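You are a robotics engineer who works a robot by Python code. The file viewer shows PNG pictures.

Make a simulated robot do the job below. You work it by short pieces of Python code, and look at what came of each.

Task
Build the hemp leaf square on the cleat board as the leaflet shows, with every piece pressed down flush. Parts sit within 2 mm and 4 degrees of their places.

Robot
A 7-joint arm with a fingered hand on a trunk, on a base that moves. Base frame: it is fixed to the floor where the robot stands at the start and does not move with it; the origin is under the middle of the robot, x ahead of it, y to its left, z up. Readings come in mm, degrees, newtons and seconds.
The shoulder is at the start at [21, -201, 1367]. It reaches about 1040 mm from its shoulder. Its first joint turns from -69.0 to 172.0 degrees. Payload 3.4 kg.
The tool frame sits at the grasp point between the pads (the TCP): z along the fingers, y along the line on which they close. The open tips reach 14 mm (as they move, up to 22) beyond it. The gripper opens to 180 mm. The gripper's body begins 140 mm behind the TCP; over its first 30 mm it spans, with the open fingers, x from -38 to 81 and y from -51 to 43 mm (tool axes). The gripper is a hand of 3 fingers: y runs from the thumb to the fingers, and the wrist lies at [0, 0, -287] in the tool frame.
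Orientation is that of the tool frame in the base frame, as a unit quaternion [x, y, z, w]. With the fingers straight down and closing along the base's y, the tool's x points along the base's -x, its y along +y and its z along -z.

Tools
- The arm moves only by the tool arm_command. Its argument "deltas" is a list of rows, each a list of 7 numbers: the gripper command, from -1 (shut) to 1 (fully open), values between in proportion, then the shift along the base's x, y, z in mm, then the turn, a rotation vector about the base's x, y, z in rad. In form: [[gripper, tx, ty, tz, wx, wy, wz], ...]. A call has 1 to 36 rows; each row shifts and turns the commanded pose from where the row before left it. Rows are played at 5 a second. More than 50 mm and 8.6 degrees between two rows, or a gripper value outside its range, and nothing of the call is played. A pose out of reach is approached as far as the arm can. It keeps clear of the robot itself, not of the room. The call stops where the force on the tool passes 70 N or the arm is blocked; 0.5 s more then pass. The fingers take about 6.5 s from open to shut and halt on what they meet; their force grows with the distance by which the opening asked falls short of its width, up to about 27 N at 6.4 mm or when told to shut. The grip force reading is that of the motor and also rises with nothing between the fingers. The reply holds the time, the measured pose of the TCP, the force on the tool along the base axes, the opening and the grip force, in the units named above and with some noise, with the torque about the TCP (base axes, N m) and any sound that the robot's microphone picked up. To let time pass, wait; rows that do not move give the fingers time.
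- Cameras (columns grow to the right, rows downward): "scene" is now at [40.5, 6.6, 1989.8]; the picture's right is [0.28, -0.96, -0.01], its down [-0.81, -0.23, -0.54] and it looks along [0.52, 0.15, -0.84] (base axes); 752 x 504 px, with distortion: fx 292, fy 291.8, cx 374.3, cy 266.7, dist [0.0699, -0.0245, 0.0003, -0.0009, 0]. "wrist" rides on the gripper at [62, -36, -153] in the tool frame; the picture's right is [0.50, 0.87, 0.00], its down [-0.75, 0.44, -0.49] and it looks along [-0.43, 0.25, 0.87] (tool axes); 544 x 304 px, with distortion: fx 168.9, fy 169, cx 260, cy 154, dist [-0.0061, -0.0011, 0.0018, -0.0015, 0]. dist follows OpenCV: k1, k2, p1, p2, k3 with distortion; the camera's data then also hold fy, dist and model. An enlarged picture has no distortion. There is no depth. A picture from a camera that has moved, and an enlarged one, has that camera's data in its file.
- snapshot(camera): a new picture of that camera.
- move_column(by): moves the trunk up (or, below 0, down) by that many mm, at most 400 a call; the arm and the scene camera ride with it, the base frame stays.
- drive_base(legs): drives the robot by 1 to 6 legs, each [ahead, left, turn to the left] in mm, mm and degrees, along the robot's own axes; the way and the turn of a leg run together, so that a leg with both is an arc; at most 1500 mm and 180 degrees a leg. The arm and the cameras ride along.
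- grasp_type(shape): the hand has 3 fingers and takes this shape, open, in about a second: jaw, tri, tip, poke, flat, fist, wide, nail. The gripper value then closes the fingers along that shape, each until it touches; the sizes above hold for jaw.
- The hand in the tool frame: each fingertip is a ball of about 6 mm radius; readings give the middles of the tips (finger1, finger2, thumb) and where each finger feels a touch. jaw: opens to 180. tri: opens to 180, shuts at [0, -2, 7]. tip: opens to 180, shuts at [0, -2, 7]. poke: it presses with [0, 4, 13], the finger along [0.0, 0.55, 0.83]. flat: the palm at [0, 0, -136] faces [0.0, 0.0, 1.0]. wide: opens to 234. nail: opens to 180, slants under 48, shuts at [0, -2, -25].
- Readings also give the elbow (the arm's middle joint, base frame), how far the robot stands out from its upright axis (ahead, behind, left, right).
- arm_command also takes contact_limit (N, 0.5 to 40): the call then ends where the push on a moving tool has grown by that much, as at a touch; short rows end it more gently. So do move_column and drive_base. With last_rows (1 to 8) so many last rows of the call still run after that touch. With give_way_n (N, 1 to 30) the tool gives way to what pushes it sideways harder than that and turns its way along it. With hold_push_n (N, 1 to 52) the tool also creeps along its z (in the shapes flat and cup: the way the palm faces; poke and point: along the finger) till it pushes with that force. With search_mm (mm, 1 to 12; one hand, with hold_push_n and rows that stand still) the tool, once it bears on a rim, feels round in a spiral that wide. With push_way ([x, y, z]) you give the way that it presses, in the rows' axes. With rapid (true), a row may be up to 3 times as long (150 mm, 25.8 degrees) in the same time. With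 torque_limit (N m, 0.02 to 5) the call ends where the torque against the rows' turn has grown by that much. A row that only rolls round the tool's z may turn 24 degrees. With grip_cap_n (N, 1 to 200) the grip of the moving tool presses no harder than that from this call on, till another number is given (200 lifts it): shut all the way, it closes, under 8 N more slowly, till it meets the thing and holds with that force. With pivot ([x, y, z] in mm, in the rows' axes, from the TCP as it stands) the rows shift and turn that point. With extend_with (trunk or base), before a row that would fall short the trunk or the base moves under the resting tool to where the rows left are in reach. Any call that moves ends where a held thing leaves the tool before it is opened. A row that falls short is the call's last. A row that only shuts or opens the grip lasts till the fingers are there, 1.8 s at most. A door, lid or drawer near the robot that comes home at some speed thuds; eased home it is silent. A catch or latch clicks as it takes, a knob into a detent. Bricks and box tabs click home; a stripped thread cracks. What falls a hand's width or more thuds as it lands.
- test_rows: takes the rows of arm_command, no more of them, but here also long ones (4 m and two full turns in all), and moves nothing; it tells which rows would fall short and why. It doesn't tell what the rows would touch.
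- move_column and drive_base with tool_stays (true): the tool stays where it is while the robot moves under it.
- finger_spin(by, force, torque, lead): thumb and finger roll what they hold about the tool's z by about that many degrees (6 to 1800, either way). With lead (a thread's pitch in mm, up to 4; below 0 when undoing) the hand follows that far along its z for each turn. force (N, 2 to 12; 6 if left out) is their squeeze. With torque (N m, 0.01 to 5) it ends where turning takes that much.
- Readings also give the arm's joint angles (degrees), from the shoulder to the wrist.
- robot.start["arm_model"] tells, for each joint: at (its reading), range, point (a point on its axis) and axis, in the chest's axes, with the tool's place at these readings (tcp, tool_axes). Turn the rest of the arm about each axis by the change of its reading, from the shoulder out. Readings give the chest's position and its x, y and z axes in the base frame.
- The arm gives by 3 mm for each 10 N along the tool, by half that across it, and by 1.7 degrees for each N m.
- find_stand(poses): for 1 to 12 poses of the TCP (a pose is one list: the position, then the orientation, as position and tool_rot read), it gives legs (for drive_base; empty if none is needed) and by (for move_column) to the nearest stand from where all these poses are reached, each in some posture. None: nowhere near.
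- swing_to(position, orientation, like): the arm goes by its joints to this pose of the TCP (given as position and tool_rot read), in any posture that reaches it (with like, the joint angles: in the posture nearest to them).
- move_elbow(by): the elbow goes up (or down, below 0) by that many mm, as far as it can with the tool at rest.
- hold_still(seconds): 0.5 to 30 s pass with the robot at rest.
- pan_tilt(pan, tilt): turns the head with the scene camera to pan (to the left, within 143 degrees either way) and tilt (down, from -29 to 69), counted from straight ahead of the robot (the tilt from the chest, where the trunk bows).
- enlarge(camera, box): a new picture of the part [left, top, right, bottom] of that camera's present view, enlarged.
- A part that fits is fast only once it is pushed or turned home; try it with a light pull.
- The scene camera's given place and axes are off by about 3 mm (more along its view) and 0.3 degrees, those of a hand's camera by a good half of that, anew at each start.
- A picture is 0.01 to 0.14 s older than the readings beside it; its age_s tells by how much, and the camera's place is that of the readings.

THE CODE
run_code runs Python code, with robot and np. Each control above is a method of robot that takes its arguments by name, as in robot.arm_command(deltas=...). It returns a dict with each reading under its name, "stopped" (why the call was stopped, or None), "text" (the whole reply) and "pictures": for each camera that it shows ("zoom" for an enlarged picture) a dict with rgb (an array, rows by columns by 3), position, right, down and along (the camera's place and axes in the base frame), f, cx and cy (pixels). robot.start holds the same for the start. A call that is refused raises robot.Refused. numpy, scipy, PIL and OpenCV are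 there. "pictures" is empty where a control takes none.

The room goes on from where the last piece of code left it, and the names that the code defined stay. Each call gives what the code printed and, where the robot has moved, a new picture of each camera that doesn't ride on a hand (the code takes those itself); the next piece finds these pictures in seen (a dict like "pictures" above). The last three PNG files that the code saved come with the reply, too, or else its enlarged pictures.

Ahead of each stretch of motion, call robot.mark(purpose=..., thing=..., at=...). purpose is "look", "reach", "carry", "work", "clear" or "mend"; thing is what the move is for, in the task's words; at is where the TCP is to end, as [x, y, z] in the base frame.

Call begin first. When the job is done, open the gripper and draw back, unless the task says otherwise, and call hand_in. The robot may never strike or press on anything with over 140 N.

Request:
begin()

```text
The code runs in /workdir/runs/start0.
t: 0.0
position: [305.6, -570.3, 1185.0]
tool_rot: [0.0, 1.0, 0.0, 0.0]
force: [-0.8, 0.2, -0.5]
wrist_torque: [-0.02, 0.02, -0.01]
width: 180.2
grasp_force: 0.1
shape: jaw
fingertips: [[83.1, 47.3, 7.4], [-83.8, 47.2, 6.6], [0.7, -96.0, 7.1]]
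joint angles: [62.2, 109.3, -51.1, 122.7, 103.8, -95.5, -72.9]
elbow: [-59.2, -572.1, 1434.1]
trunk travel left (down, up): [-473.0, 69.0]
robot x, y, heading: [2.1, -0.2, -0.0]
stands out: [398.0, 258.0, 238.0, 675.0]
chest position: [2.6, -8.3, 1366.2]
chest axes: [[1.0, 0.0, -0.0033], [0.0, 1.0, 0.0064], [0.0033, -0.0064, 1.0]]
head pan, tilt: [16.0, 57.4]
at 0 s; pictures: scene
```

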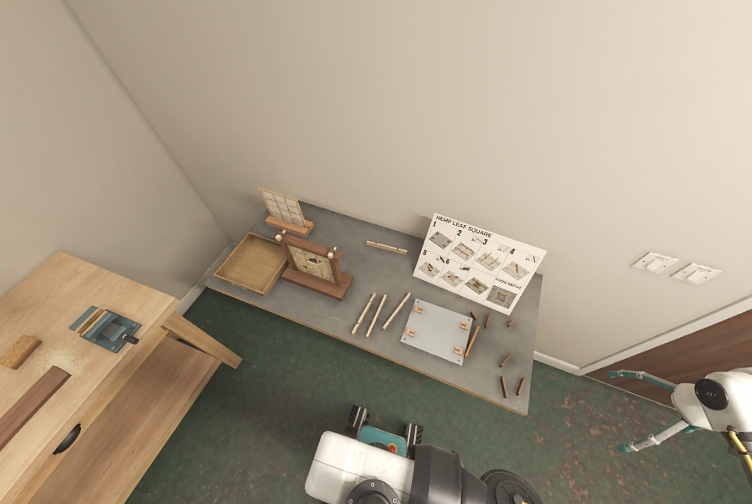

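```python
print(robot.start.keys())
print(robot.start['arm_model'])
r=robot.enlarge(camera='scene', box=[405,200,555,320])
print(r['text'])
z=r['pictures']['zoom']; print({k:(v if k!='rgb' else v.shape) for k,v in z.items()})
r=robot.enlarge(camera='scene', box=[340,280,540,410])
```

```text
dict_keys(['stopped', 'text', 't', 'position', 'tool_rot', 'force', 'wrist_torque', 'width', 'grasp_force', 'shape', 'fingertips', 'joint angles', 'elbow', 'trunk travel left (down, up)', 'robot x, y, heading', 'stands out', 'chest position', 'chest axes', 'head pan, tilt', 'pictures', 'arm_model'])
{'at': [62.24, 109.28, -51.08, 122.73, 103.81, -95.54, -72.89], 'range': [[-66.0, 170.0], [-23.0, 147.0], [-147.0, 147.0], [2.0, 144.0], [-164.0, 164.0], [-115.0, 115.0], [-172.0, 172.0]], 'point': [[19.0, -117.4, 1.3], [19.0, -192.3, 1.8], [-14.7, -301.1, 20.2], [-63.2, -563.3, 70.1], [53.4, -559.7, 89.1], [302.6, -551.9, 113.1], [302.7, -552.6, 58.1]], 'axis': [[0.0, -1.0, 0.0064], [-0.4651, -0.0056, -0.8852], [-0.2923, -0.9429, 0.1595], [-0.1631, 0.2135, 0.9632], [0.9507, 0.2949, 0.0956], [0.2949, -0.9554, 0.0138], [0.0032, -0.0135, -0.9999]], 'slides': [False, False, False, False, False, False, False], 'tcp': [303.5, -555.8, -174.1], 'tool_axes': [[-1.0, -0.0008, -0.0032], [-0.0007, 0.9999, -0.0135], [0.0032, -0.0135, -0.9999]]}
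4.21 times; it has an f, cx and cy of its own
{'position': array([  40.5,    6.6, 1989.8]), 'right': array([ 0.2765, -0.961 , -0.0063]), 'down': array([-0.8097, -0.2294, -0.5402]), 'along': array([ 0.5177,  0.1545, -0.8415]), 'f': 1228.9, 'cx': -61.0, 'cy': 279.7, 'age_s': 0.035, 'rgb': (503, 752, 3)}
at 0 s; pictures: 002_zoom.png, 003_zoom.png
```

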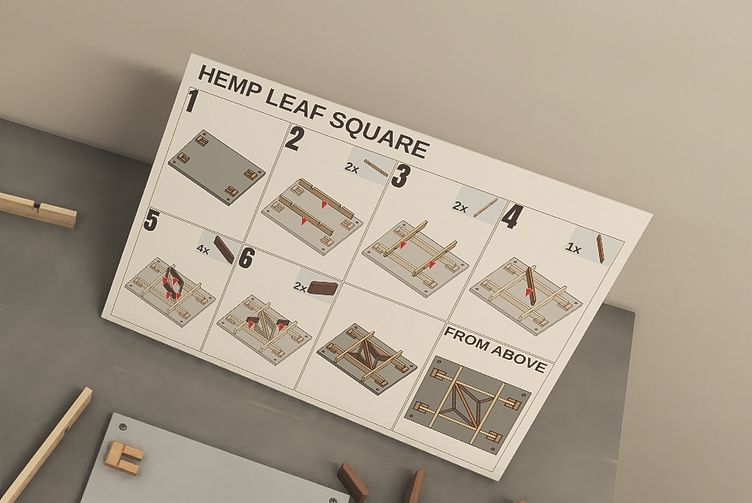

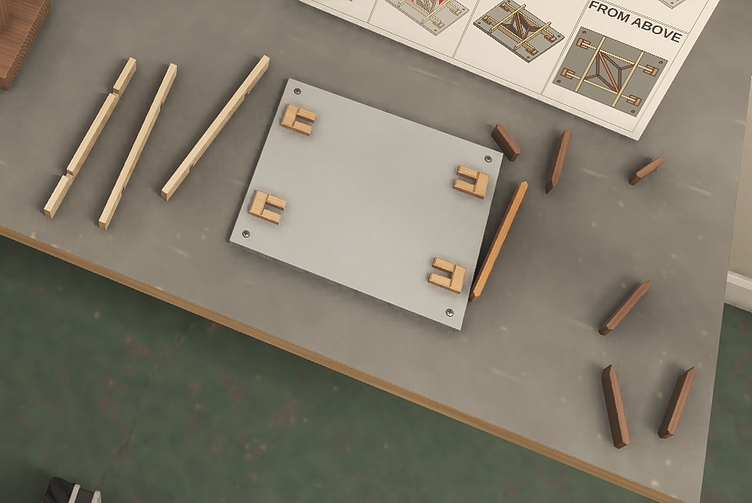

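```python
from PIL import Image
import cv2
def zoom(box, cam='scene', name=None):
    r=robot.enlarge(camera=cam, box=box)
    z=r['pictures']['zoom']
    if name: Image.fromarray(z['rgb']).save(name)
    return z
z1=zoom([420,215,490,265],name='a.png')
z2=zoom([470,230,540,290],name='b.png')
z3=zoom([410,245,480,295],name='c.png')
print(z1['f'],z1['rgb'].shape)
```

```text
2946.3 (503, 752, 3)
at 0 s; pictures: a.png, b.png, c.png
```

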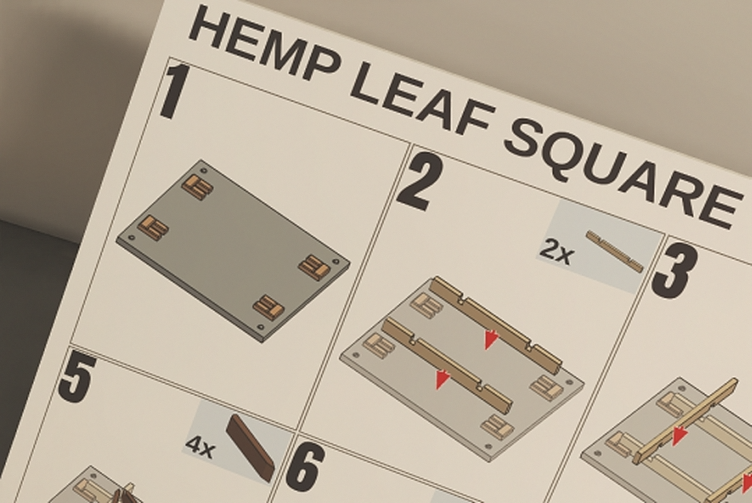

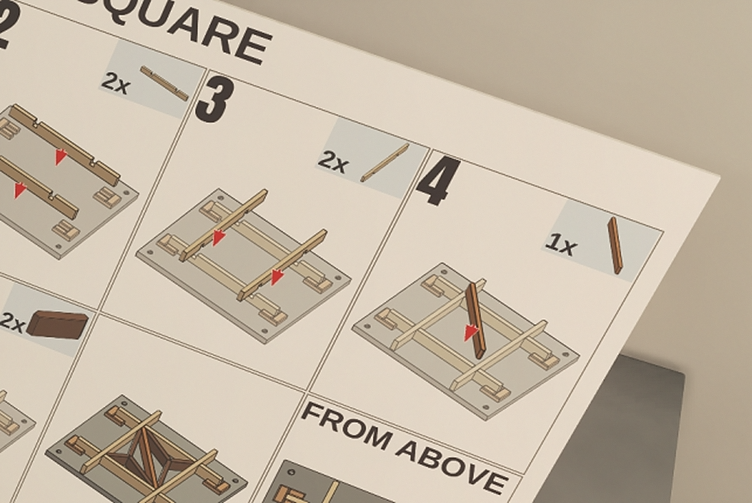

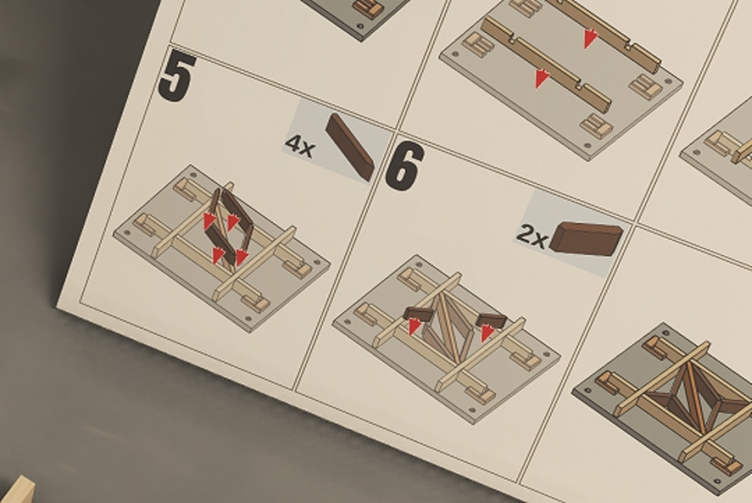

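```python
z1=zoom([480,275,530,315],name='a.png')
z2=zoom([345,285,420,345],name='b.png')
z3=zoom([355,225,420,270],name='c.png')
```

```text
at 0 s; pictures: a.png, b.png, c.png
```

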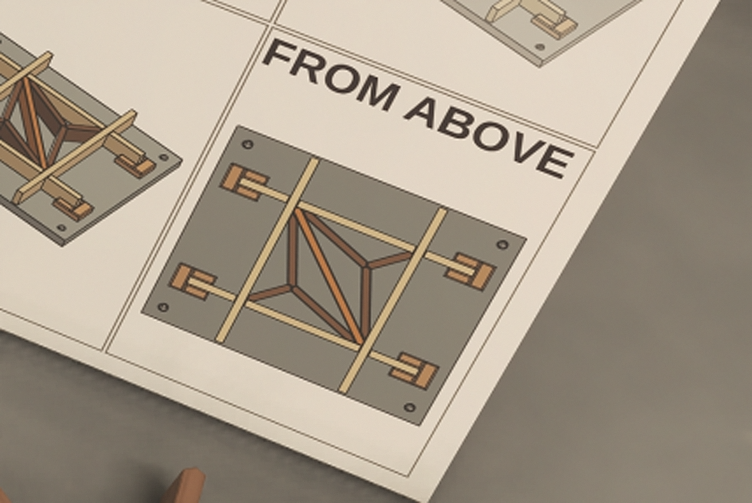

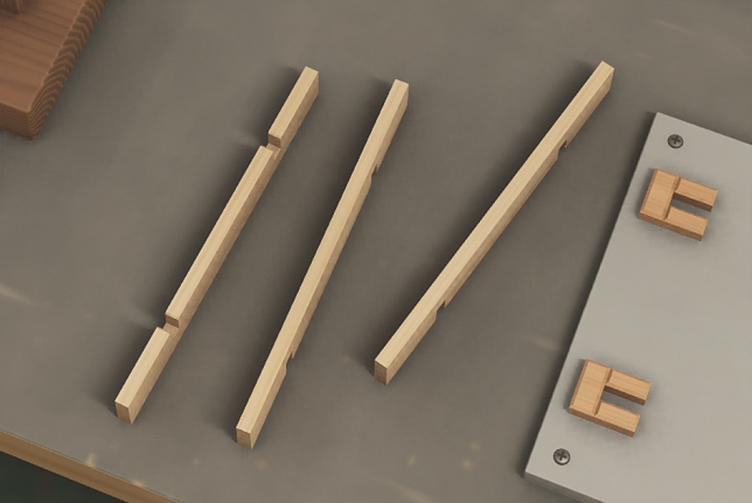

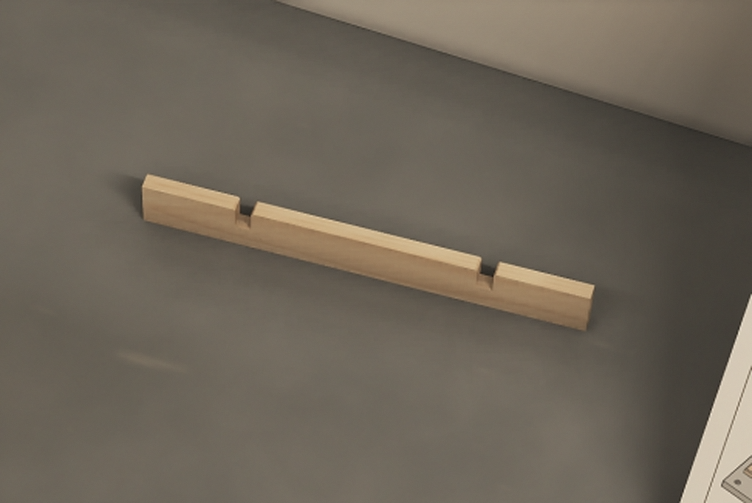

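```python
z1=zoom([395,295,485,370],name='a.png')
z2=zoom([455,300,535,365],name='b.png')
z3=zoom([475,345,545,405],name='c.png')
```

```text
at 0 s; pictures: a.png, b.png, c.png
```

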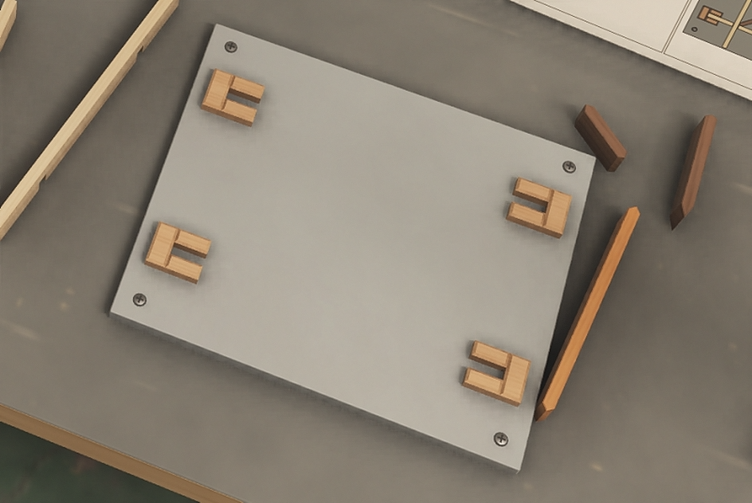

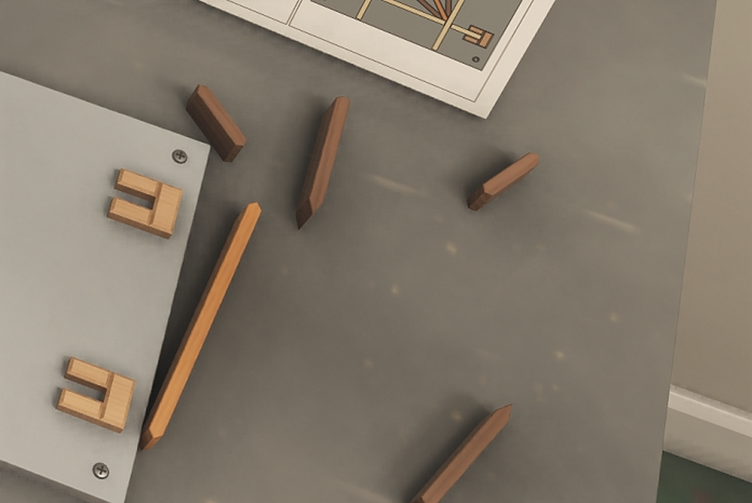

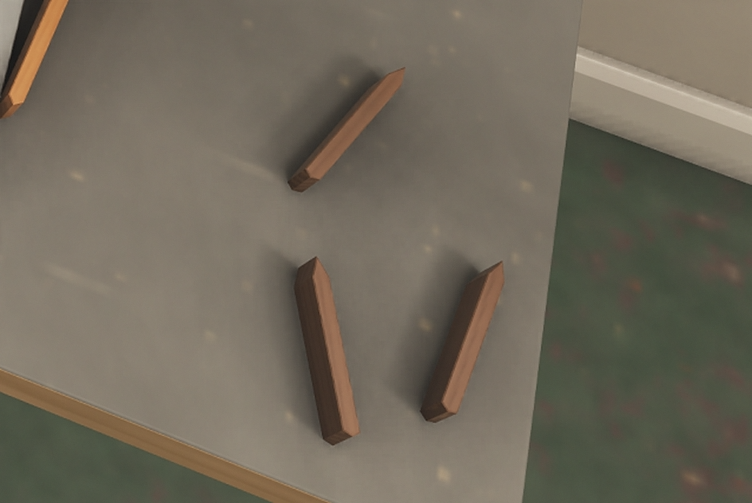

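```python
r=robot.snapshot(camera='wrist')
w0=r['pictures']['wrist']; print({k:(v if k!='rgb' else v.shape) for k,v in w0.items()})
Image.fromarray(w0['rgb']).resize((1088,608),Image.LANCZOS).save('a.png')
s0=robot.start['pictures']['scene']; print({k:(v if k!='rgb' else v.shape) for k,v in s0.items()})
import time
```

```text
{'position': array([ 242.6, -606.8, 1337.9]), 'right': array([-0.5002,  0.8659, -0.0015]), 'down': array([0.7537, 0.4362, 0.4916]), 'along': array([ 0.4263,  0.2448, -0.8708]), 'f': 168.9, 'cx': 260.0, 'cy': 154.0, 'fy': 169.0, 'dist': array([-0.0061, -0.0011,  0.0018, -0.0015,  0.    ]), 'model': 'radial', 'age_s': 0.03, 'rgb': (304, 544, 3)}
{'position': array([  40.5,    6.6, 1989.8]), 'right': array([ 0.2765, -0.961 , -0.0063]), 'down': array([-0.8097, -0.2294, -0.5402]), 'along': array([ 0.5177,  0.1545, -0.8415]), 'f': 292.0, 'cx': 374.3, 'cy': 266.7, 'fy': 291.8, 'dist': array([ 0.0699, -0.0245,  0.0003, -0.0009,  0.    ]), 'model': 'radial', 'age_s': 0.035, 'rgb': (504, 752, 3)}
at 0 s; pictures: a.png
```

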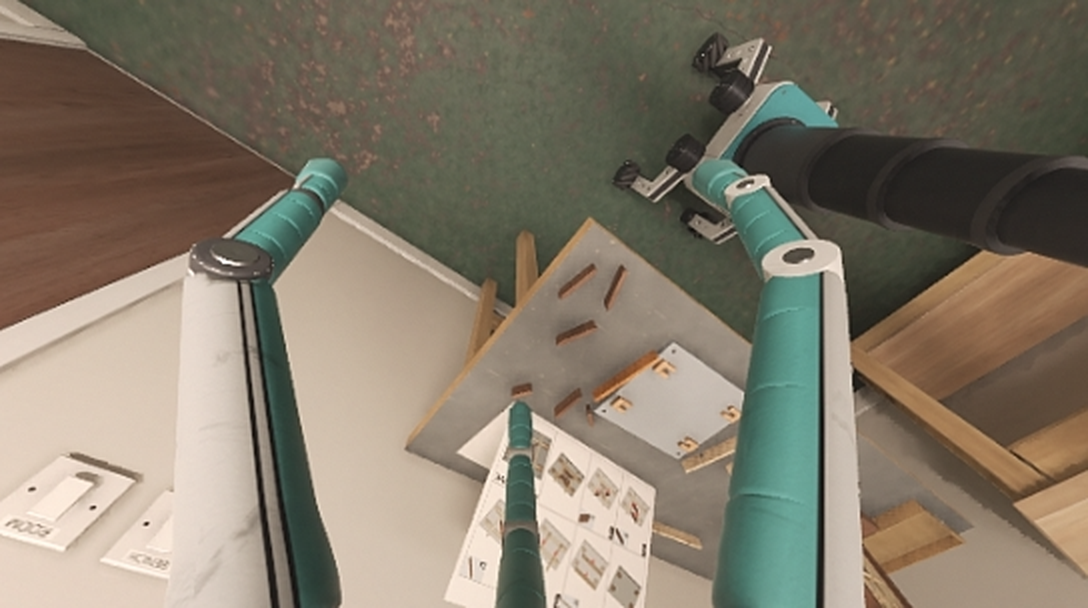

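```python
import pickle
from scipy.spatial.transform import Rotation as Rot
def ray(p,u,v):
    if 'dist' in p:
        K=np.array([[p['f'],0,p['cx']],[0,p['fy'],p['cy']],[0,0,1]])
        x,y=cv2.undistortPoints(np.array([[[u,v]]],float),K,np.array(p['dist']))[0,0]
    else:
        x=(u-p['cx'])/p['f']; y=(v-p['cy'])/p['f']
    d=np.array(p['right'])*x+np.array(p['down'])*y+np.array(p['along'])
    return np.array(p['position'],float), d/np.linalg.norm(d)
def hit(p,u,v,z):
    o,d=ray(p,u,v); return o+d*(z-o[2])/d[2]
def proj(p,X):
    X=np.asarray(X,float); D=X-np.array(p['position'])
    R=np.array([p['right'],p['down'],p['along']]).T
    c=D@np.linalg.inv(R).T
    x=c[...,0]/c[...,2]; y=c[...,1]/c[...,2]
    if 'dist' in p:
        k1,k2,p1,p2,k3=p['dist']; r2=x*x+y*y; g=1+k1*r2+k2*r2**2+k3*r2**3
        xd=x*g+2*p1*x*y+p2*(r2+2*x*x); yd=y*g+p1*(r2+2*y*y)+2*p2*x*y
        return np.stack([p['f']*xd+p['cx'],p['fy']*yd+p['cy']],-1)
    return np.stack([p['f']*x+p['cx'],p['f']*y+p['cy']],-1)
def tri(obs):
    A=np.zeros((3,3));b=np.zeros(3);rs=[]
    for p,u,v in obs:
        o,d=ray(p,u,v);M=np.eye(3)-np.outer(d,d);A+=M;b+=M@o;rs.append((o,M))
    X=np.linalg.solve(A,b); return X,[round(float(np.linalg.norm(M@(X-o))),2) for o,M in rs]
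np.set_printoptions(precision=2,suppress=True,linewidth=160)
zs_board=zoom([395,295,485,370],name='a.png')
zw_board=zoom([285,160,385,240],cam='wrist',name='b.png')
zw_parts=zoom([240,120,340,220],cam='wrist',name='c.png')
```

```text
at 0 s; pictures: a.png, b.png, c.png
```

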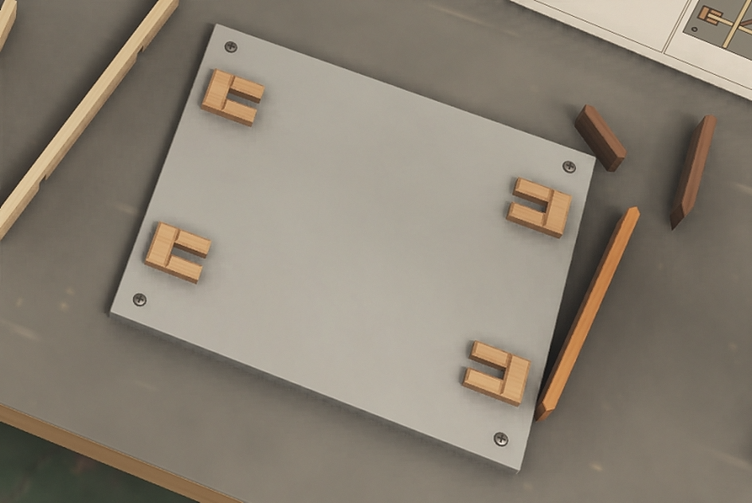

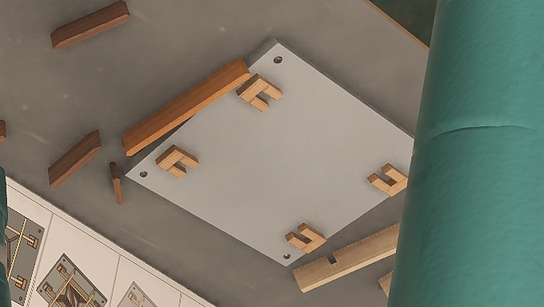

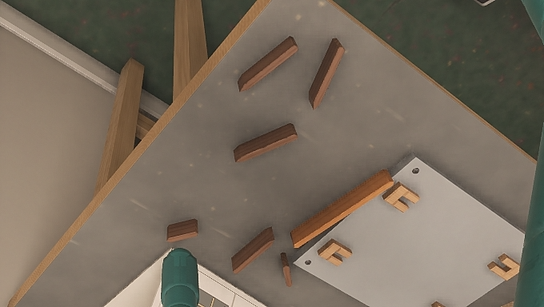

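```python
for a,b in [((501,439),(277.5,60)),((569,166.5),(143.5,174.3)),((230.5,46.5),(286.7,256.3)),((520,469),(276.5,41)),((596,156),(125,177))]:
    print(tri([(zs_board,*a),(zw_board,*b)]))
```

```text
(array([ 413.03, -206.49,  872.57]), [0.68, 0.68])
(array([ 586.1 , -224.76,  873.22]), [0.58, 0.58])
(array([608.46, -13.64, 872.87]), [0.99, 0.99])
(array([ 399.6 , -219.15,  869.9 ]), [1.41, 1.41])
(array([ 597.13, -239.47,  874.37]), [0.25, 0.25])
at 0 s; pictures: none, as the robot has not moved
```

```python
def zoom_at(X, cam='scene', half=None, base=None):
    if base is None: base=robot.snapshot(camera=cam)['pictures'][cam]
    u,v=proj(base,X); H,W=base['rgb'].shape[:2]
    hw=half or W/12; hh=hw*H/W
    u=np.clip(u,hw,W-hw); v=np.clip(v,hh,H-hh)
    return zoom([float(u-hw),float(v-hh),float(u+hw),float(v+hh)],cam=cam)
def ortho(p,cx,cy,z,hx,hy,s=5,grid=10):
    # picture: up=+x, right=-y
    ys=cy+hy-np.arange(int(2*hy*s))/s; xs=cx+hx-np.arange(int(2*hx*s))/s
    Y,X=np.meshgrid(ys,xs); P=np.stack([X,Y,np.full_like(X,z)],-1)
    uv=proj(p,P).astype(np.float32)
    im=cv2.remap(np.ascontiguousarray(p['rgb']),uv[...,0],uv[...,1],cv2.INTER_CUBIC)
    if grid:
        im=im.copy()
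        for x in np.arange(np.ceil((cx-hx)/grid)*grid,cx+hx,grid):
            r=int(round((cx+hx-x)*s)); cv2.line(im,(0,r),(8,r),(0,0,255),1); cv2.putText(im,str(int(x)),(10,r+4),0,0.35,(0,0,255),1)
            for y in np.arange(np.ceil((cy-hy)/grid)*grid,cy+hy,grid):
                c=int(round((cy+hy-y)*s))
                if 0<=r<im.shape[0] and 0<=c<im.shape[1]: im[r,c]=(0,255,255)
        for y in np.arange(np.ceil((cy-hy)/grid)*grid,cy+hy,grid):
            c=int(round((cy+hy-y)*s)); cv2.line(im,(c,0),(c,8),(0,0,255),1); cv2.putText(im,str(int(y)),(c-14,20),0,0.35,(0,0,255),1)
    return im
def save(im,n): Image.fromarray(im).save(n)
def crop(p,u,v,hw,hh,k):
    M=np.array([[k,0,-(u-hw)*k],[0,k,-(v-hh)*k]],float)
    return cv2.warpAffine(np.ascontiguousarray(p['rgb']),M,(int(2*hw*k),int(2*hh*k)),flags=cv2.INTER_CUBIC)
zA=zoom([355,225,420,270]); zB=zoom([345,285,420,345])
for (u,v) in [(143,219),(586,330)]:
    print('bottom',hit(zA,u,v,864))
for zt in [880,882,884,886,888]:
    print(zt,hit(zA,142.5,187,zt),hit(zA,592,298,zt),hit(zA,147,174,zt),hit(zA,595,285,zt))
for (u,v) in [(216,23),(596,156),(520,469),(111,312)]:
    print(hit(zs_board,u,v,872))
save(ortho(zs_board,510,-110,880,120,150,s=4),'a.png')
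```

```text
bottom [844.64 283.55 864.  ]
bottom [839.5   87.39 864.  ]
880 [849.49 284.78 880.  ] [844.75  87.41 880.  ] [856.72 284.95 880.  ] [851.62  87.67 880.  ]
882 [848.04 284.27 882.  ] [843.3   87.27 882.  ] [855.25 284.45 882.  ] [850.16  87.52 882.  ]
884 [846.58 283.77 884.  ] [841.85  87.12 884.  ] [853.78 283.95 884.  ] [848.7   87.37 884.  ]
886 [845.12 283.27 886.  ] [840.4   86.97 886.  ] [852.31 283.45 886.  ] [847.24  87.23 886.  ]
888 [843.66 282.77 888.  ] [838.96  86.83 888.  ] [850.83 282.94 888.  ] [845.78  87.08 888.  ]
[623.51  -1.86 872.  ]
[ 598.59 -240.07  872.  ]
[ 400.4  -218.83  872.  ]
[424.76  18.81 872.  ]
at 0 s; pictures: a.png
```

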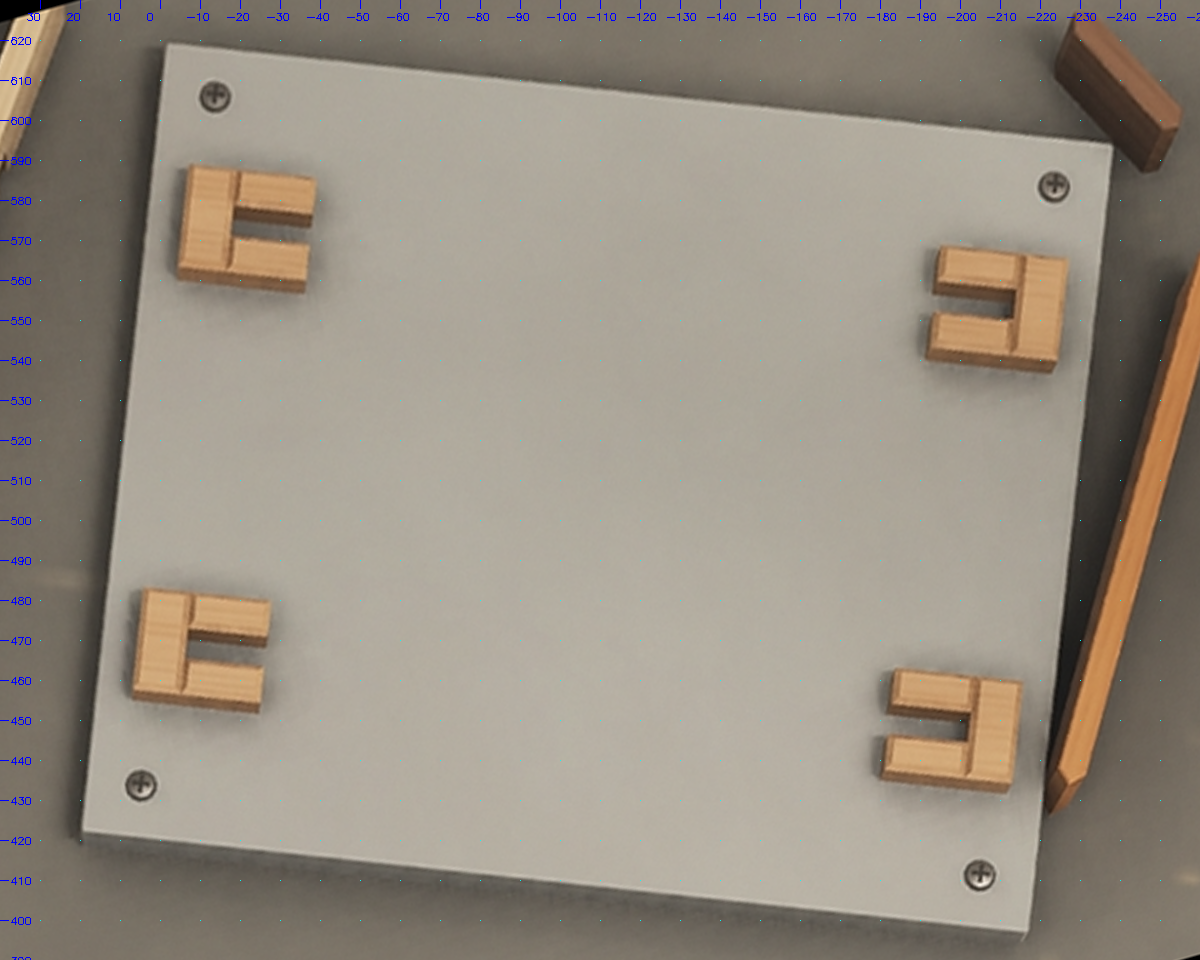

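```python
S={}
for n,X in dict(k1=[610,-242,880],h1=[600,-310,880],k2=[600,-400,880],dg=[500,-245,880],h2=[450,-380,880],h34=[370,-365,880]).items():
    S[n]=zoom_at(X,base=s0)
save(ortho(S['h1'],605,-315,886,55,110,s=6),'a.png')
save(ortho(S['h2'],410,-365,886,90,70,s=6),'b.png')
save(ortho(S['dg'],505,-245,886,90,50,s=6),'c.png')
for u,v in [(527,414),(205,286),(544,274),(270,195)]: print(hit(s0,u,v,864))
```

```text
[ 305.3  -447.11  864.  ]
[438.32 890.07 864.  ]
[ 900.49 -517.25  864.  ]
[1020.99  879.48  864.  ]
at 0 s; pictures: a.png, b.png, c.png
```

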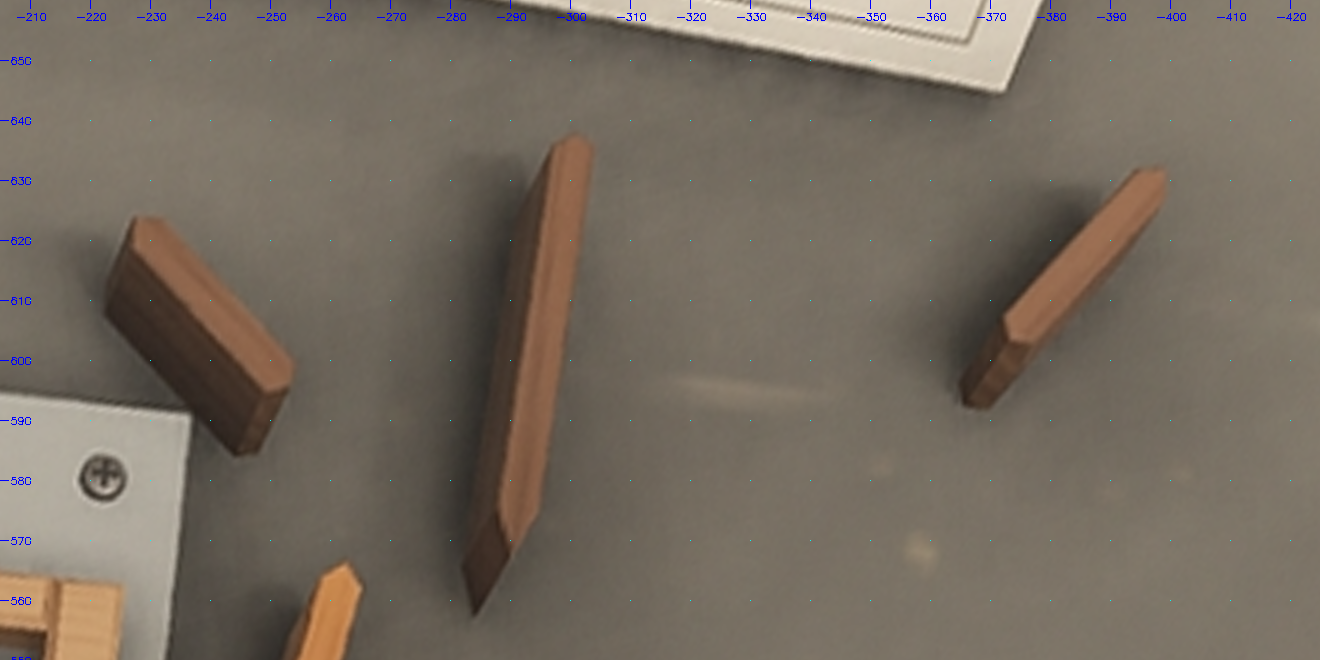

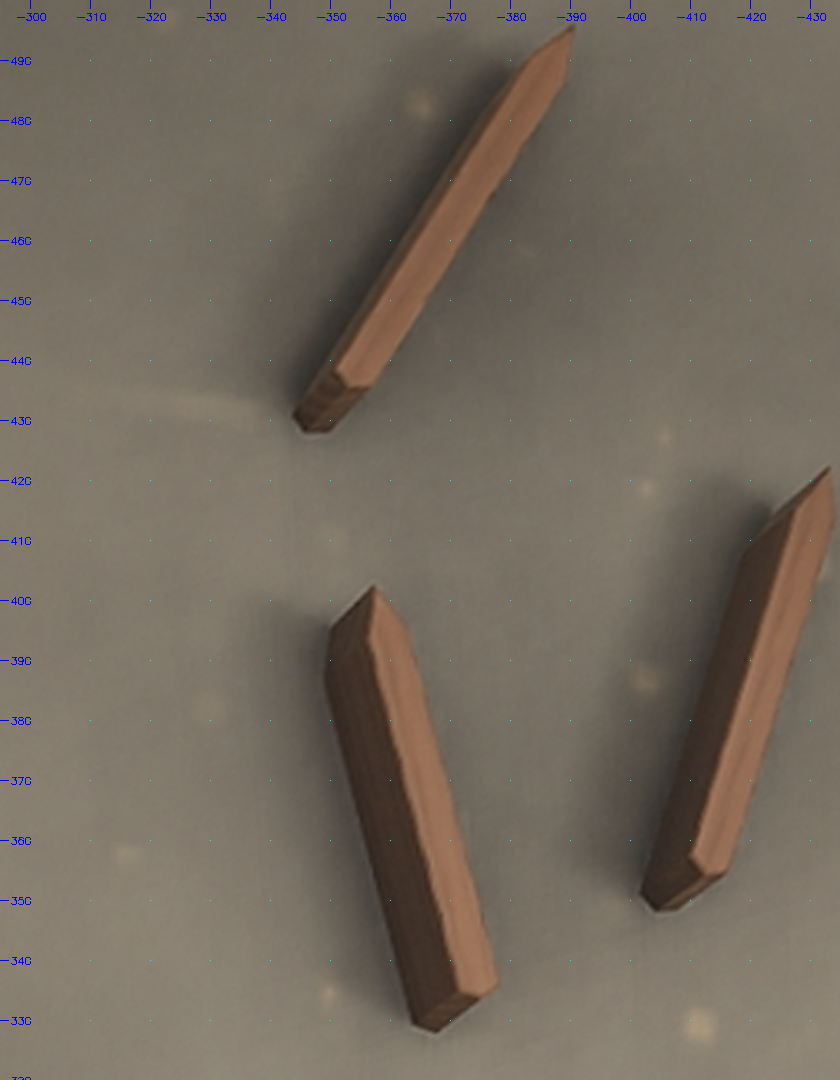

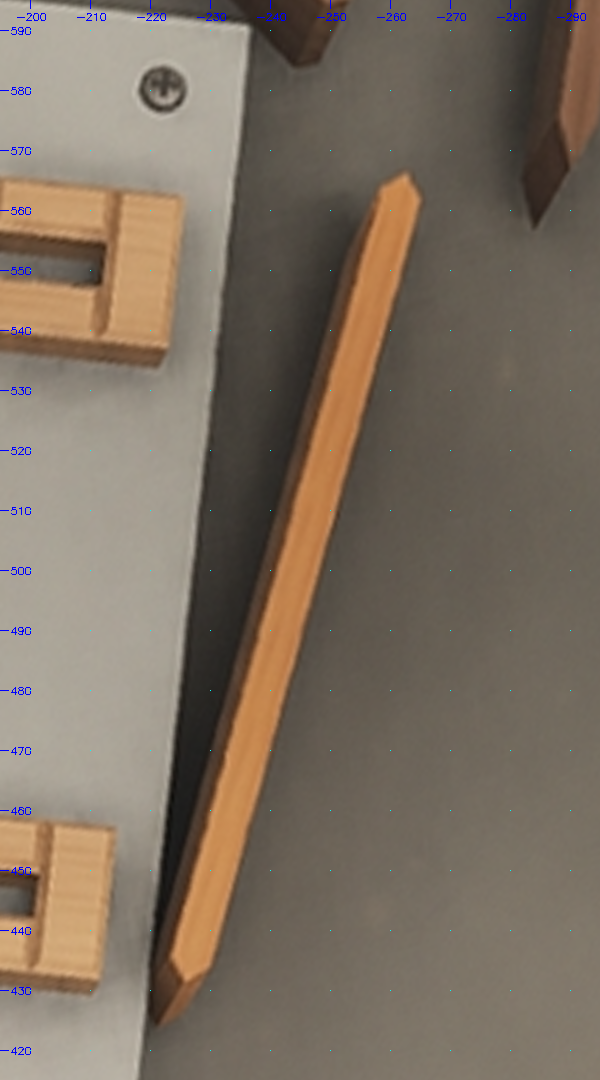

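```python
def Q(psi):
    return (Rot.from_euler('z',psi,degrees=True)*Rot.from_quat([0,1,0,0]))
for n,a,b in [('B',(312,69),(122.5,403)),('C',(402,82),(243.5,431)),('D',(608,65),(381,364))]:
    a=hit(zB,*a,886);b=hit(zB,*b,886);d=a-b
    print(n,(a+b)/2,np.linalg.norm(d),np.degrees(np.arctan2(d[1],d[0])))
def P(x,y,z,psi): return [x,y,z]+list(Q(psi).as_quat())
poses=[P(847,185,885,-91.4),P(847,185,940,-91.4),P(565,-116,895,-96),P(460,-105,895,-96),P(480,190,885,-10),P(370,-366,885,15),P(388,-423,885,-17),P(617,-386,885,-40),P(460,-105,980,-96)]
print(robot.find_stand(poses=poses))
print(robot.find_stand(poses=poses[2:]))
# leaflet corners
for u,v in [(433,212),(547,251),(510,315),(413,276)]: print(hit(s0,u,v,864),hit(s0,u,v,1000),hit(s0,u,v,1050))
zw=zoom([190,180,370,300],cam='wrist',name='a.png')
```

```text
B [496.07 188.11 886.  ] 195.37011220620496 -10.84468918338563
C [500.02 136.37 886.  ] 196.082425340246 -7.076288139058064
D [543.18  61.41 886.  ] 195.93361990591325 -20.54837513953096
{'stopped': None, 'text': 'legs: [[225.0, 225.0, 0.0], [0.0, 0.0, 15.0]]\nby: 0.0', 'legs': [[225.0, 225.0, 0.0], [0.0, 0.0, 15.0]], 'by': 0.0, 'pictures': {}}
{'stopped': None, 'text': 'legs: [[75.0, 0.0, 0.0]]\nby: 0.0', 'legs': [[75.0, 0.0, 0.0]], 'by': 0.0, 'pictures': {}}
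[1139.29   14.11  864.  ] [1006.55   13.2  1000.  ] [ 957.75   12.87 1050.  ]
[1034.41 -532.43  864.  ] [ 914.34 -467.31 1000.  ] [ 870.2  -443.37 1050.  ]
[ 659.08 -383.79  864.  ] [ 584.35 -336.63 1000.  ] [ 556.88 -319.29 1050.  ]
[732.77  32.73 864.  ] [ 649.14   29.58 1000.  ] [ 618.4    28.42 1050.  ]
at 0 s; pictures: scene, a.png
```

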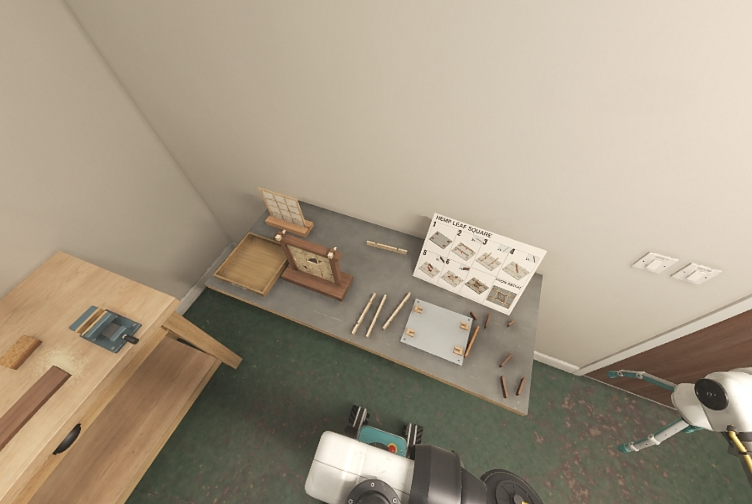

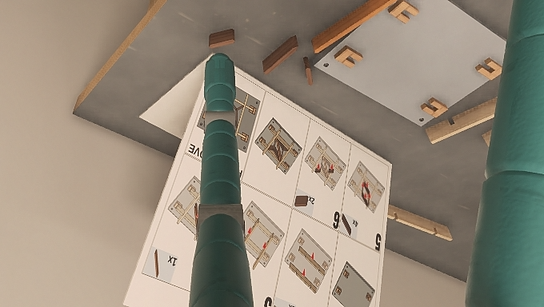

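```python
st=robot.start
def test_to(x,y,z,psi,st_=None):
    s_=st_ or st
    p=np.array(s_['position']); R0=Rot.from_quat(s_['tool_rot'])
    rv=(Q(psi)*R0.inv()).as_rotvec()
    return robot.test_rows(deltas=[[0,*(np.array([x,y,z])-p),*rv]])['text']
for dx,dy in [(100,100),(130,130),(150,150),(170,200),(200,200)]:
    print(dx,dy,test_to(847-dx,185-dy,885,-91.4))
print(test_to(617,-386,885,-40))
print(tri([(s0,510,315),(zw,225,54)]),tri([(s0,413,276),(zw,391,164)]))
zb=zoom([290,385,470,504],name='a.png')
zb2=zoom([290,0,470,130],cam='wrist',name='b.png')
```

```text
100 100 would fall short: row 1 (row 1: the arm is stretched; short by 59.0 mm and 6.0 degrees; the last pose is in reach with the trunk moved by -200.0 mm; with extend_with the robot looks for a place from which the rows are in reach)
fingertips at the last pose, as now bent (base frame): [[796.0, 168.0, 878.0], [792.0, 2.0, 878.0], [650.0, 88.0, 879.0]]
130 130 would fall short: row 1 (row 1: the arm is stretched; short by 13.0 mm and 1.0 degrees; the last pose is in reach with the trunk moved by -50.0 mm; with extend_with the robot looks for a place from which the rows are in reach)
fingertips at the last pose, as now bent (base frame): [[766.0, 138.0, 878.0], [762.0, -28.0, 878.0], [620.0, 58.0, 879.0]]
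150 150 every row is in reach
fingertips at the last pose, as now bent (base frame): [[746.0, 118.0, 878.0], [742.0, -48.0, 878.0], [600.0, 38.0, 879.0]]
170 200 every row is in reach
fingertips at the last pose, as now bent (base frame): [[726.0, 68.0, 878.0], [722.0, -98.0, 878.0], [580.0, -12.0, 879.0]]
200 200 every row is in reach
fingertips at the last pose, as now bent (base frame): [[696.0, 68.0, 878.0], [692.0, -98.0, 878.0], [550.0, -12.0, 879.0]]
every row is in reach
fingertips at the last pose, as now bent (base frame): [[583.0, -295.0, 878.0], [710.0, -402.0, 878.0], [554.0, -459.0, 879.0]]
(array([ 640.24, -373.36,  884.9 ]), [6.76, 6.76]) (array([731.4 ,  32.72, 866.01]), [0.12, 0.12])
at 0 s; pictures: scene, a.png, b.png
```

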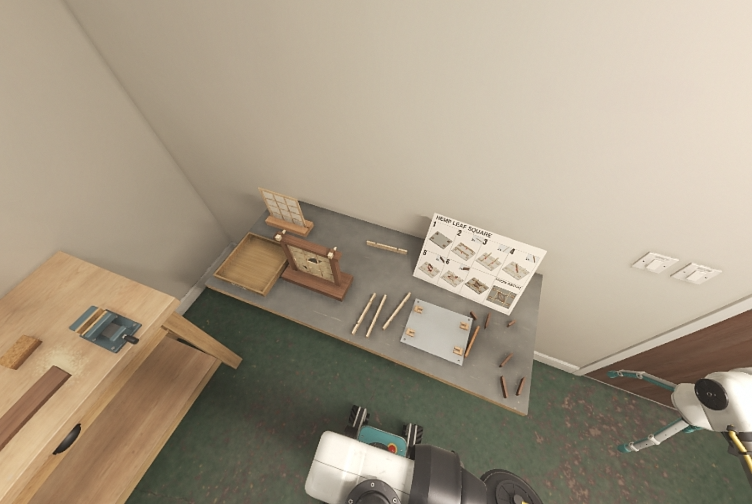

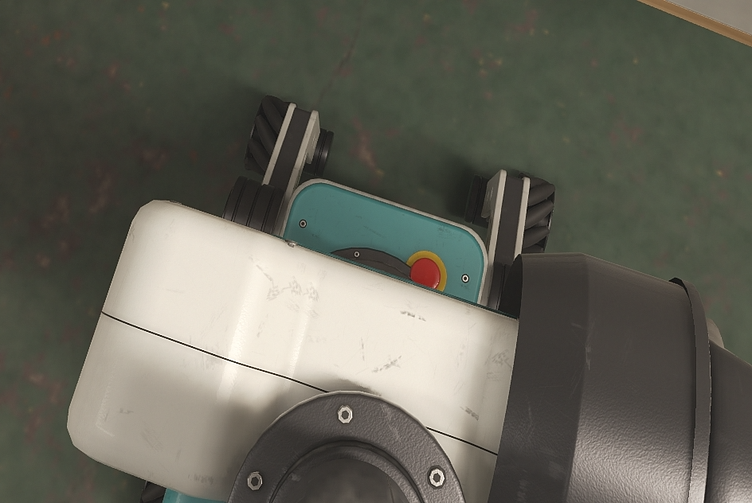

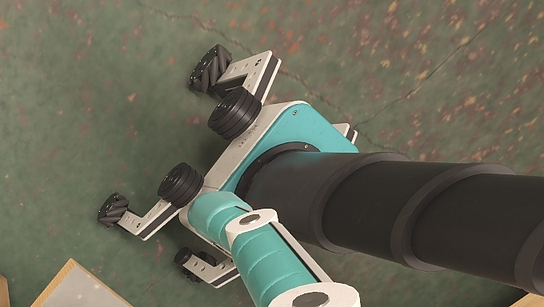

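```python
S['b1']=zoom_at([560,-110,875],base=s0); S['b2']=zoom_at([460,-110,875],base=s0); S['bc']=zoom_at([510,-110,875],base=s0)
S['A']=zoom_at([847,185,875],base=s0); S['BCD']=zoom_at([510,130,875],base=s0)
print(S['bc']['f'])
robot.mark(purpose='reach',thing='far frame strip with notches up',at=[466,-380,1185])
st=robot.drive_base(legs=[[160,190,0]])
print(st['text'])
```

```text
1763.7
t: 2.5
position: [465.7, -374.6, 1183.5]
tool_rot: [-0.003, 1.0, -0.001, -0.001]
force: [0.7, 0.1, 0.2]
wrist_torque: [-0.04, -0.06, 0.02]
width: 180.2
grasp_force: 0.0
shape: jaw
fingertips: [[83.1, 47.3, 7.4], [-83.8, 47.2, 6.6], [0.7, -96.0, 7.1]]
joint angles: [62.2, 109.3, -51.0, 122.7, 103.8, -95.6, -72.9]
elbow: [99.3, -379.3, 1436.4]
trunk travel left (down, up): [-473.0, 69.0]
robot x, y, heading: [152.7, 198.0, 0.2]
stands out: [398.0, 289.0, 269.0, 674.0]
chest position: [158.4, 186.8, 1367.9]
chest axes: [[1.0, 0.0061, -0.0033], [-0.0061, 1.0, 0.0062], [0.0033, -0.0061, 1.0]]
head pan, tilt: [16.0, 57.4]
at 2 s; pictures: scene, 040_zoom.png, 041_zoom.png, 042_zoom.png
```

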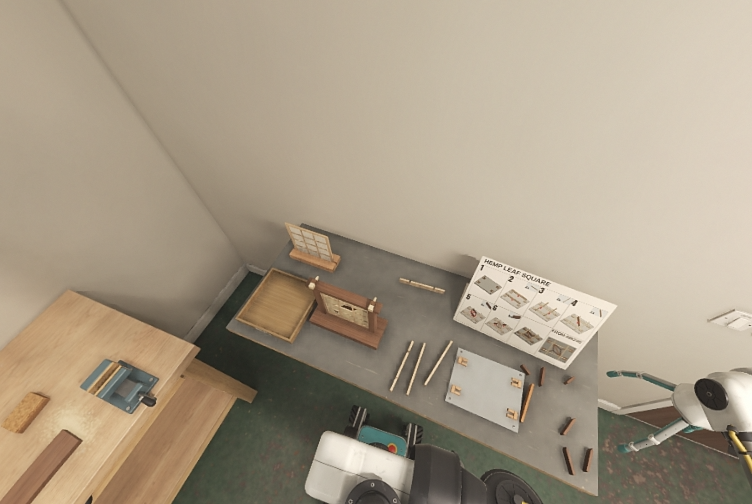

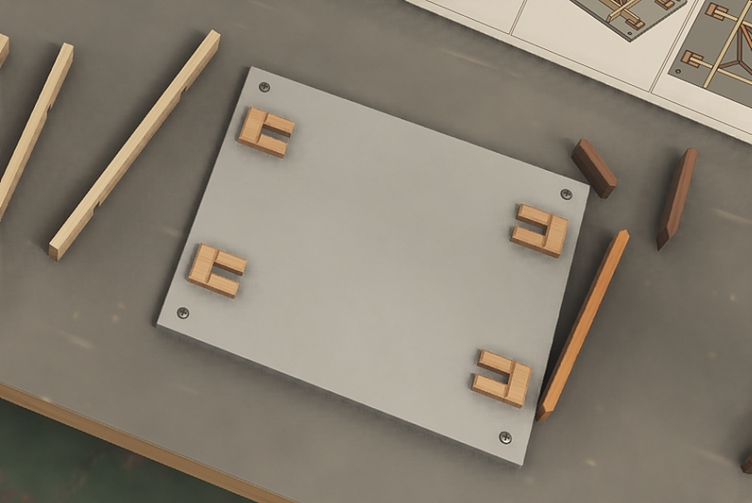

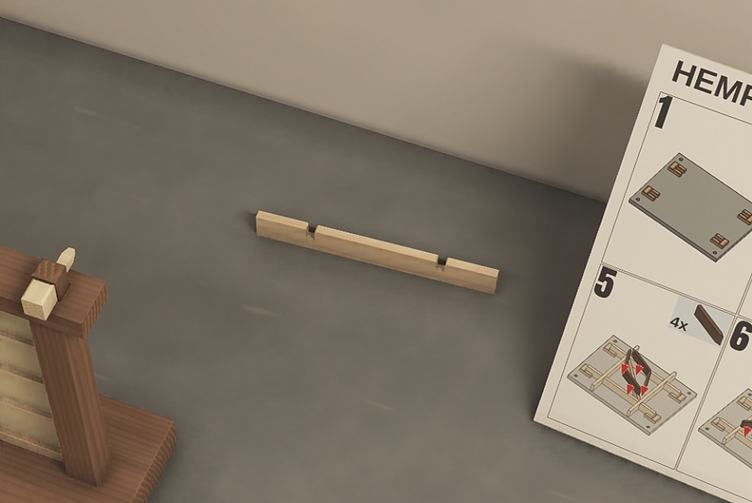

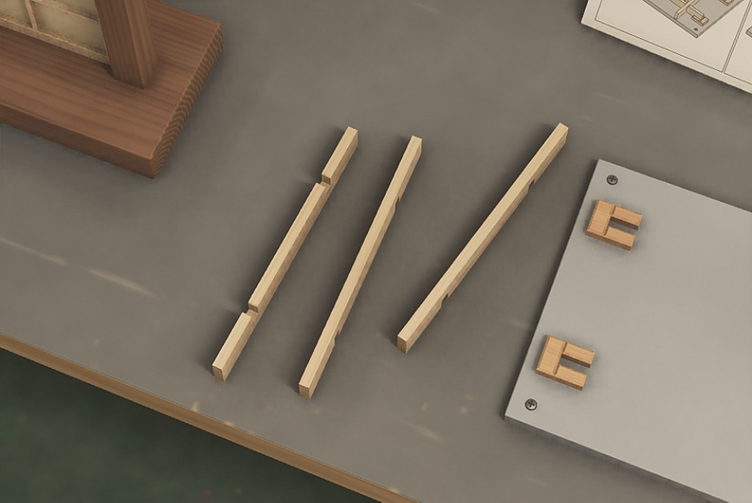

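```python
CAM={'wrist':(168.9,260.,154.,544,304),'scene':(292.,374.3,266.7,752,504)}
def mosaic(cam,box=None,pts=None,pad=6,k=6):
    base=robot.snapshot(camera=cam)['pictures'][cam]
    f0,cx0,cy0,W,H=CAM[cam]
    if box is None:
        uv=proj(base,np.array(pts,float)); box=[*(uv.min(0)-pad),*(uv.max(0)+pad)]
    l,t,r,b=max(box[0],0),max(box[1],0),min(box[2],W),min(box[3],H)
    tw,th=W/k,H/k
    ov=0.86 if cam=='wrist' else 0.8
    nx=max(1,int(np.ceil((r-l)/(tw*ov)))); ny=max(1,int(np.ceil((b-t)/(th*ov))))
    zs=[]
    for j in range(ny):
        for i in range(nx):
            u=np.clip(l+(i+.5)*(r-l)/nx,tw/2,W-tw/2); v=np.clip(t+(j+.5)*(b-t)/ny,th/2,H-th/2)
            zs.append(zoom([float(u-tw/2),float(v-th/2),float(u+tw/2),float(v+th/2)],cam=cam))
    F=f0*k
    ext=np.array([[(0-z['cx'])/z['f'],(0-z['cy'])/z['f'],(z['rgb'].shape[1]-1-z['cx'])/z['f'],(z['rgb'].shape[0]-1-z['cy'])/z['f']] for z in zs])
    x0,y0=np.floor(ext[:,:2].min(0)*F); x1,y1=np.ceil(ext[:,2:].max(0)*F)
    w,h=int(x1-x0),int(y1-y0); acc=np.zeros((h,w,3),np.float32); wt=np.zeros((h,w),np.float32)
    for z in zs:
        s=F/z['f']; M=np.array([[s,0,-z['cx']*s-x0],[0,s,-z['cy']*s-y0]])
        hh,ww=z['rgb'].shape[:2]
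        m=np.minimum.outer(np.minimum(np.arange(hh),np.arange(hh)[::-1]),np.minimum(np.arange(ww),np.arange(ww)[::-1])).astype(np.float32)
        m=np.clip(m-2,0,20)
        a=cv2.warpAffine(z['rgb'].astype(np.float32),M,(w,h),flags=cv2.INTER_CUBIC); m=cv2.warpAffine(m,M,(w,h))
        acc+=a*m[...,None]; wt+=m
    out=dict(rgb=np.clip(acc/np.maximum(wt,1e-6)[...,None],0,255).astype(np.uint8),f=F,cx=-x0,cy=-y0,cam=cam,n=len(zs),base=base)
    for key in ['position','right','down','along']: out[key]=np.mean([z[key] for z in zs],0)
    out['spread']=np.std([z['position'] for z in zs],0)
    return out
t0=time.time()
W1=mosaic('wrist',pts=[[320,-440,880],[320,-350,880],[640,-410,880],[625,0,872],[425,20,872],[400,-220,872]])
print(time.time()-t0,W1['n'],W1['spread'],W1['rgb'].shape)
S1=mosaic('scene',pts=[[320,-440,880],[640,-410,880],[625,0,872],[400,220,872],[860,290,880],[860,80,880]])
print(time.time()-t0,S1['n'],S1['spread'],S1['rgb'].shape)
save(W1['rgb'],'a.png'); save(S1['rgb'],'b.png')
```

```text
7.697435617446899 15 [0. 0. 0.] (1218, 1243, 3)
18.447624921798706 12 [0. 0. 0.] (1444, 1607, 3)
at 2 s; pictures: a.png, b.png
```

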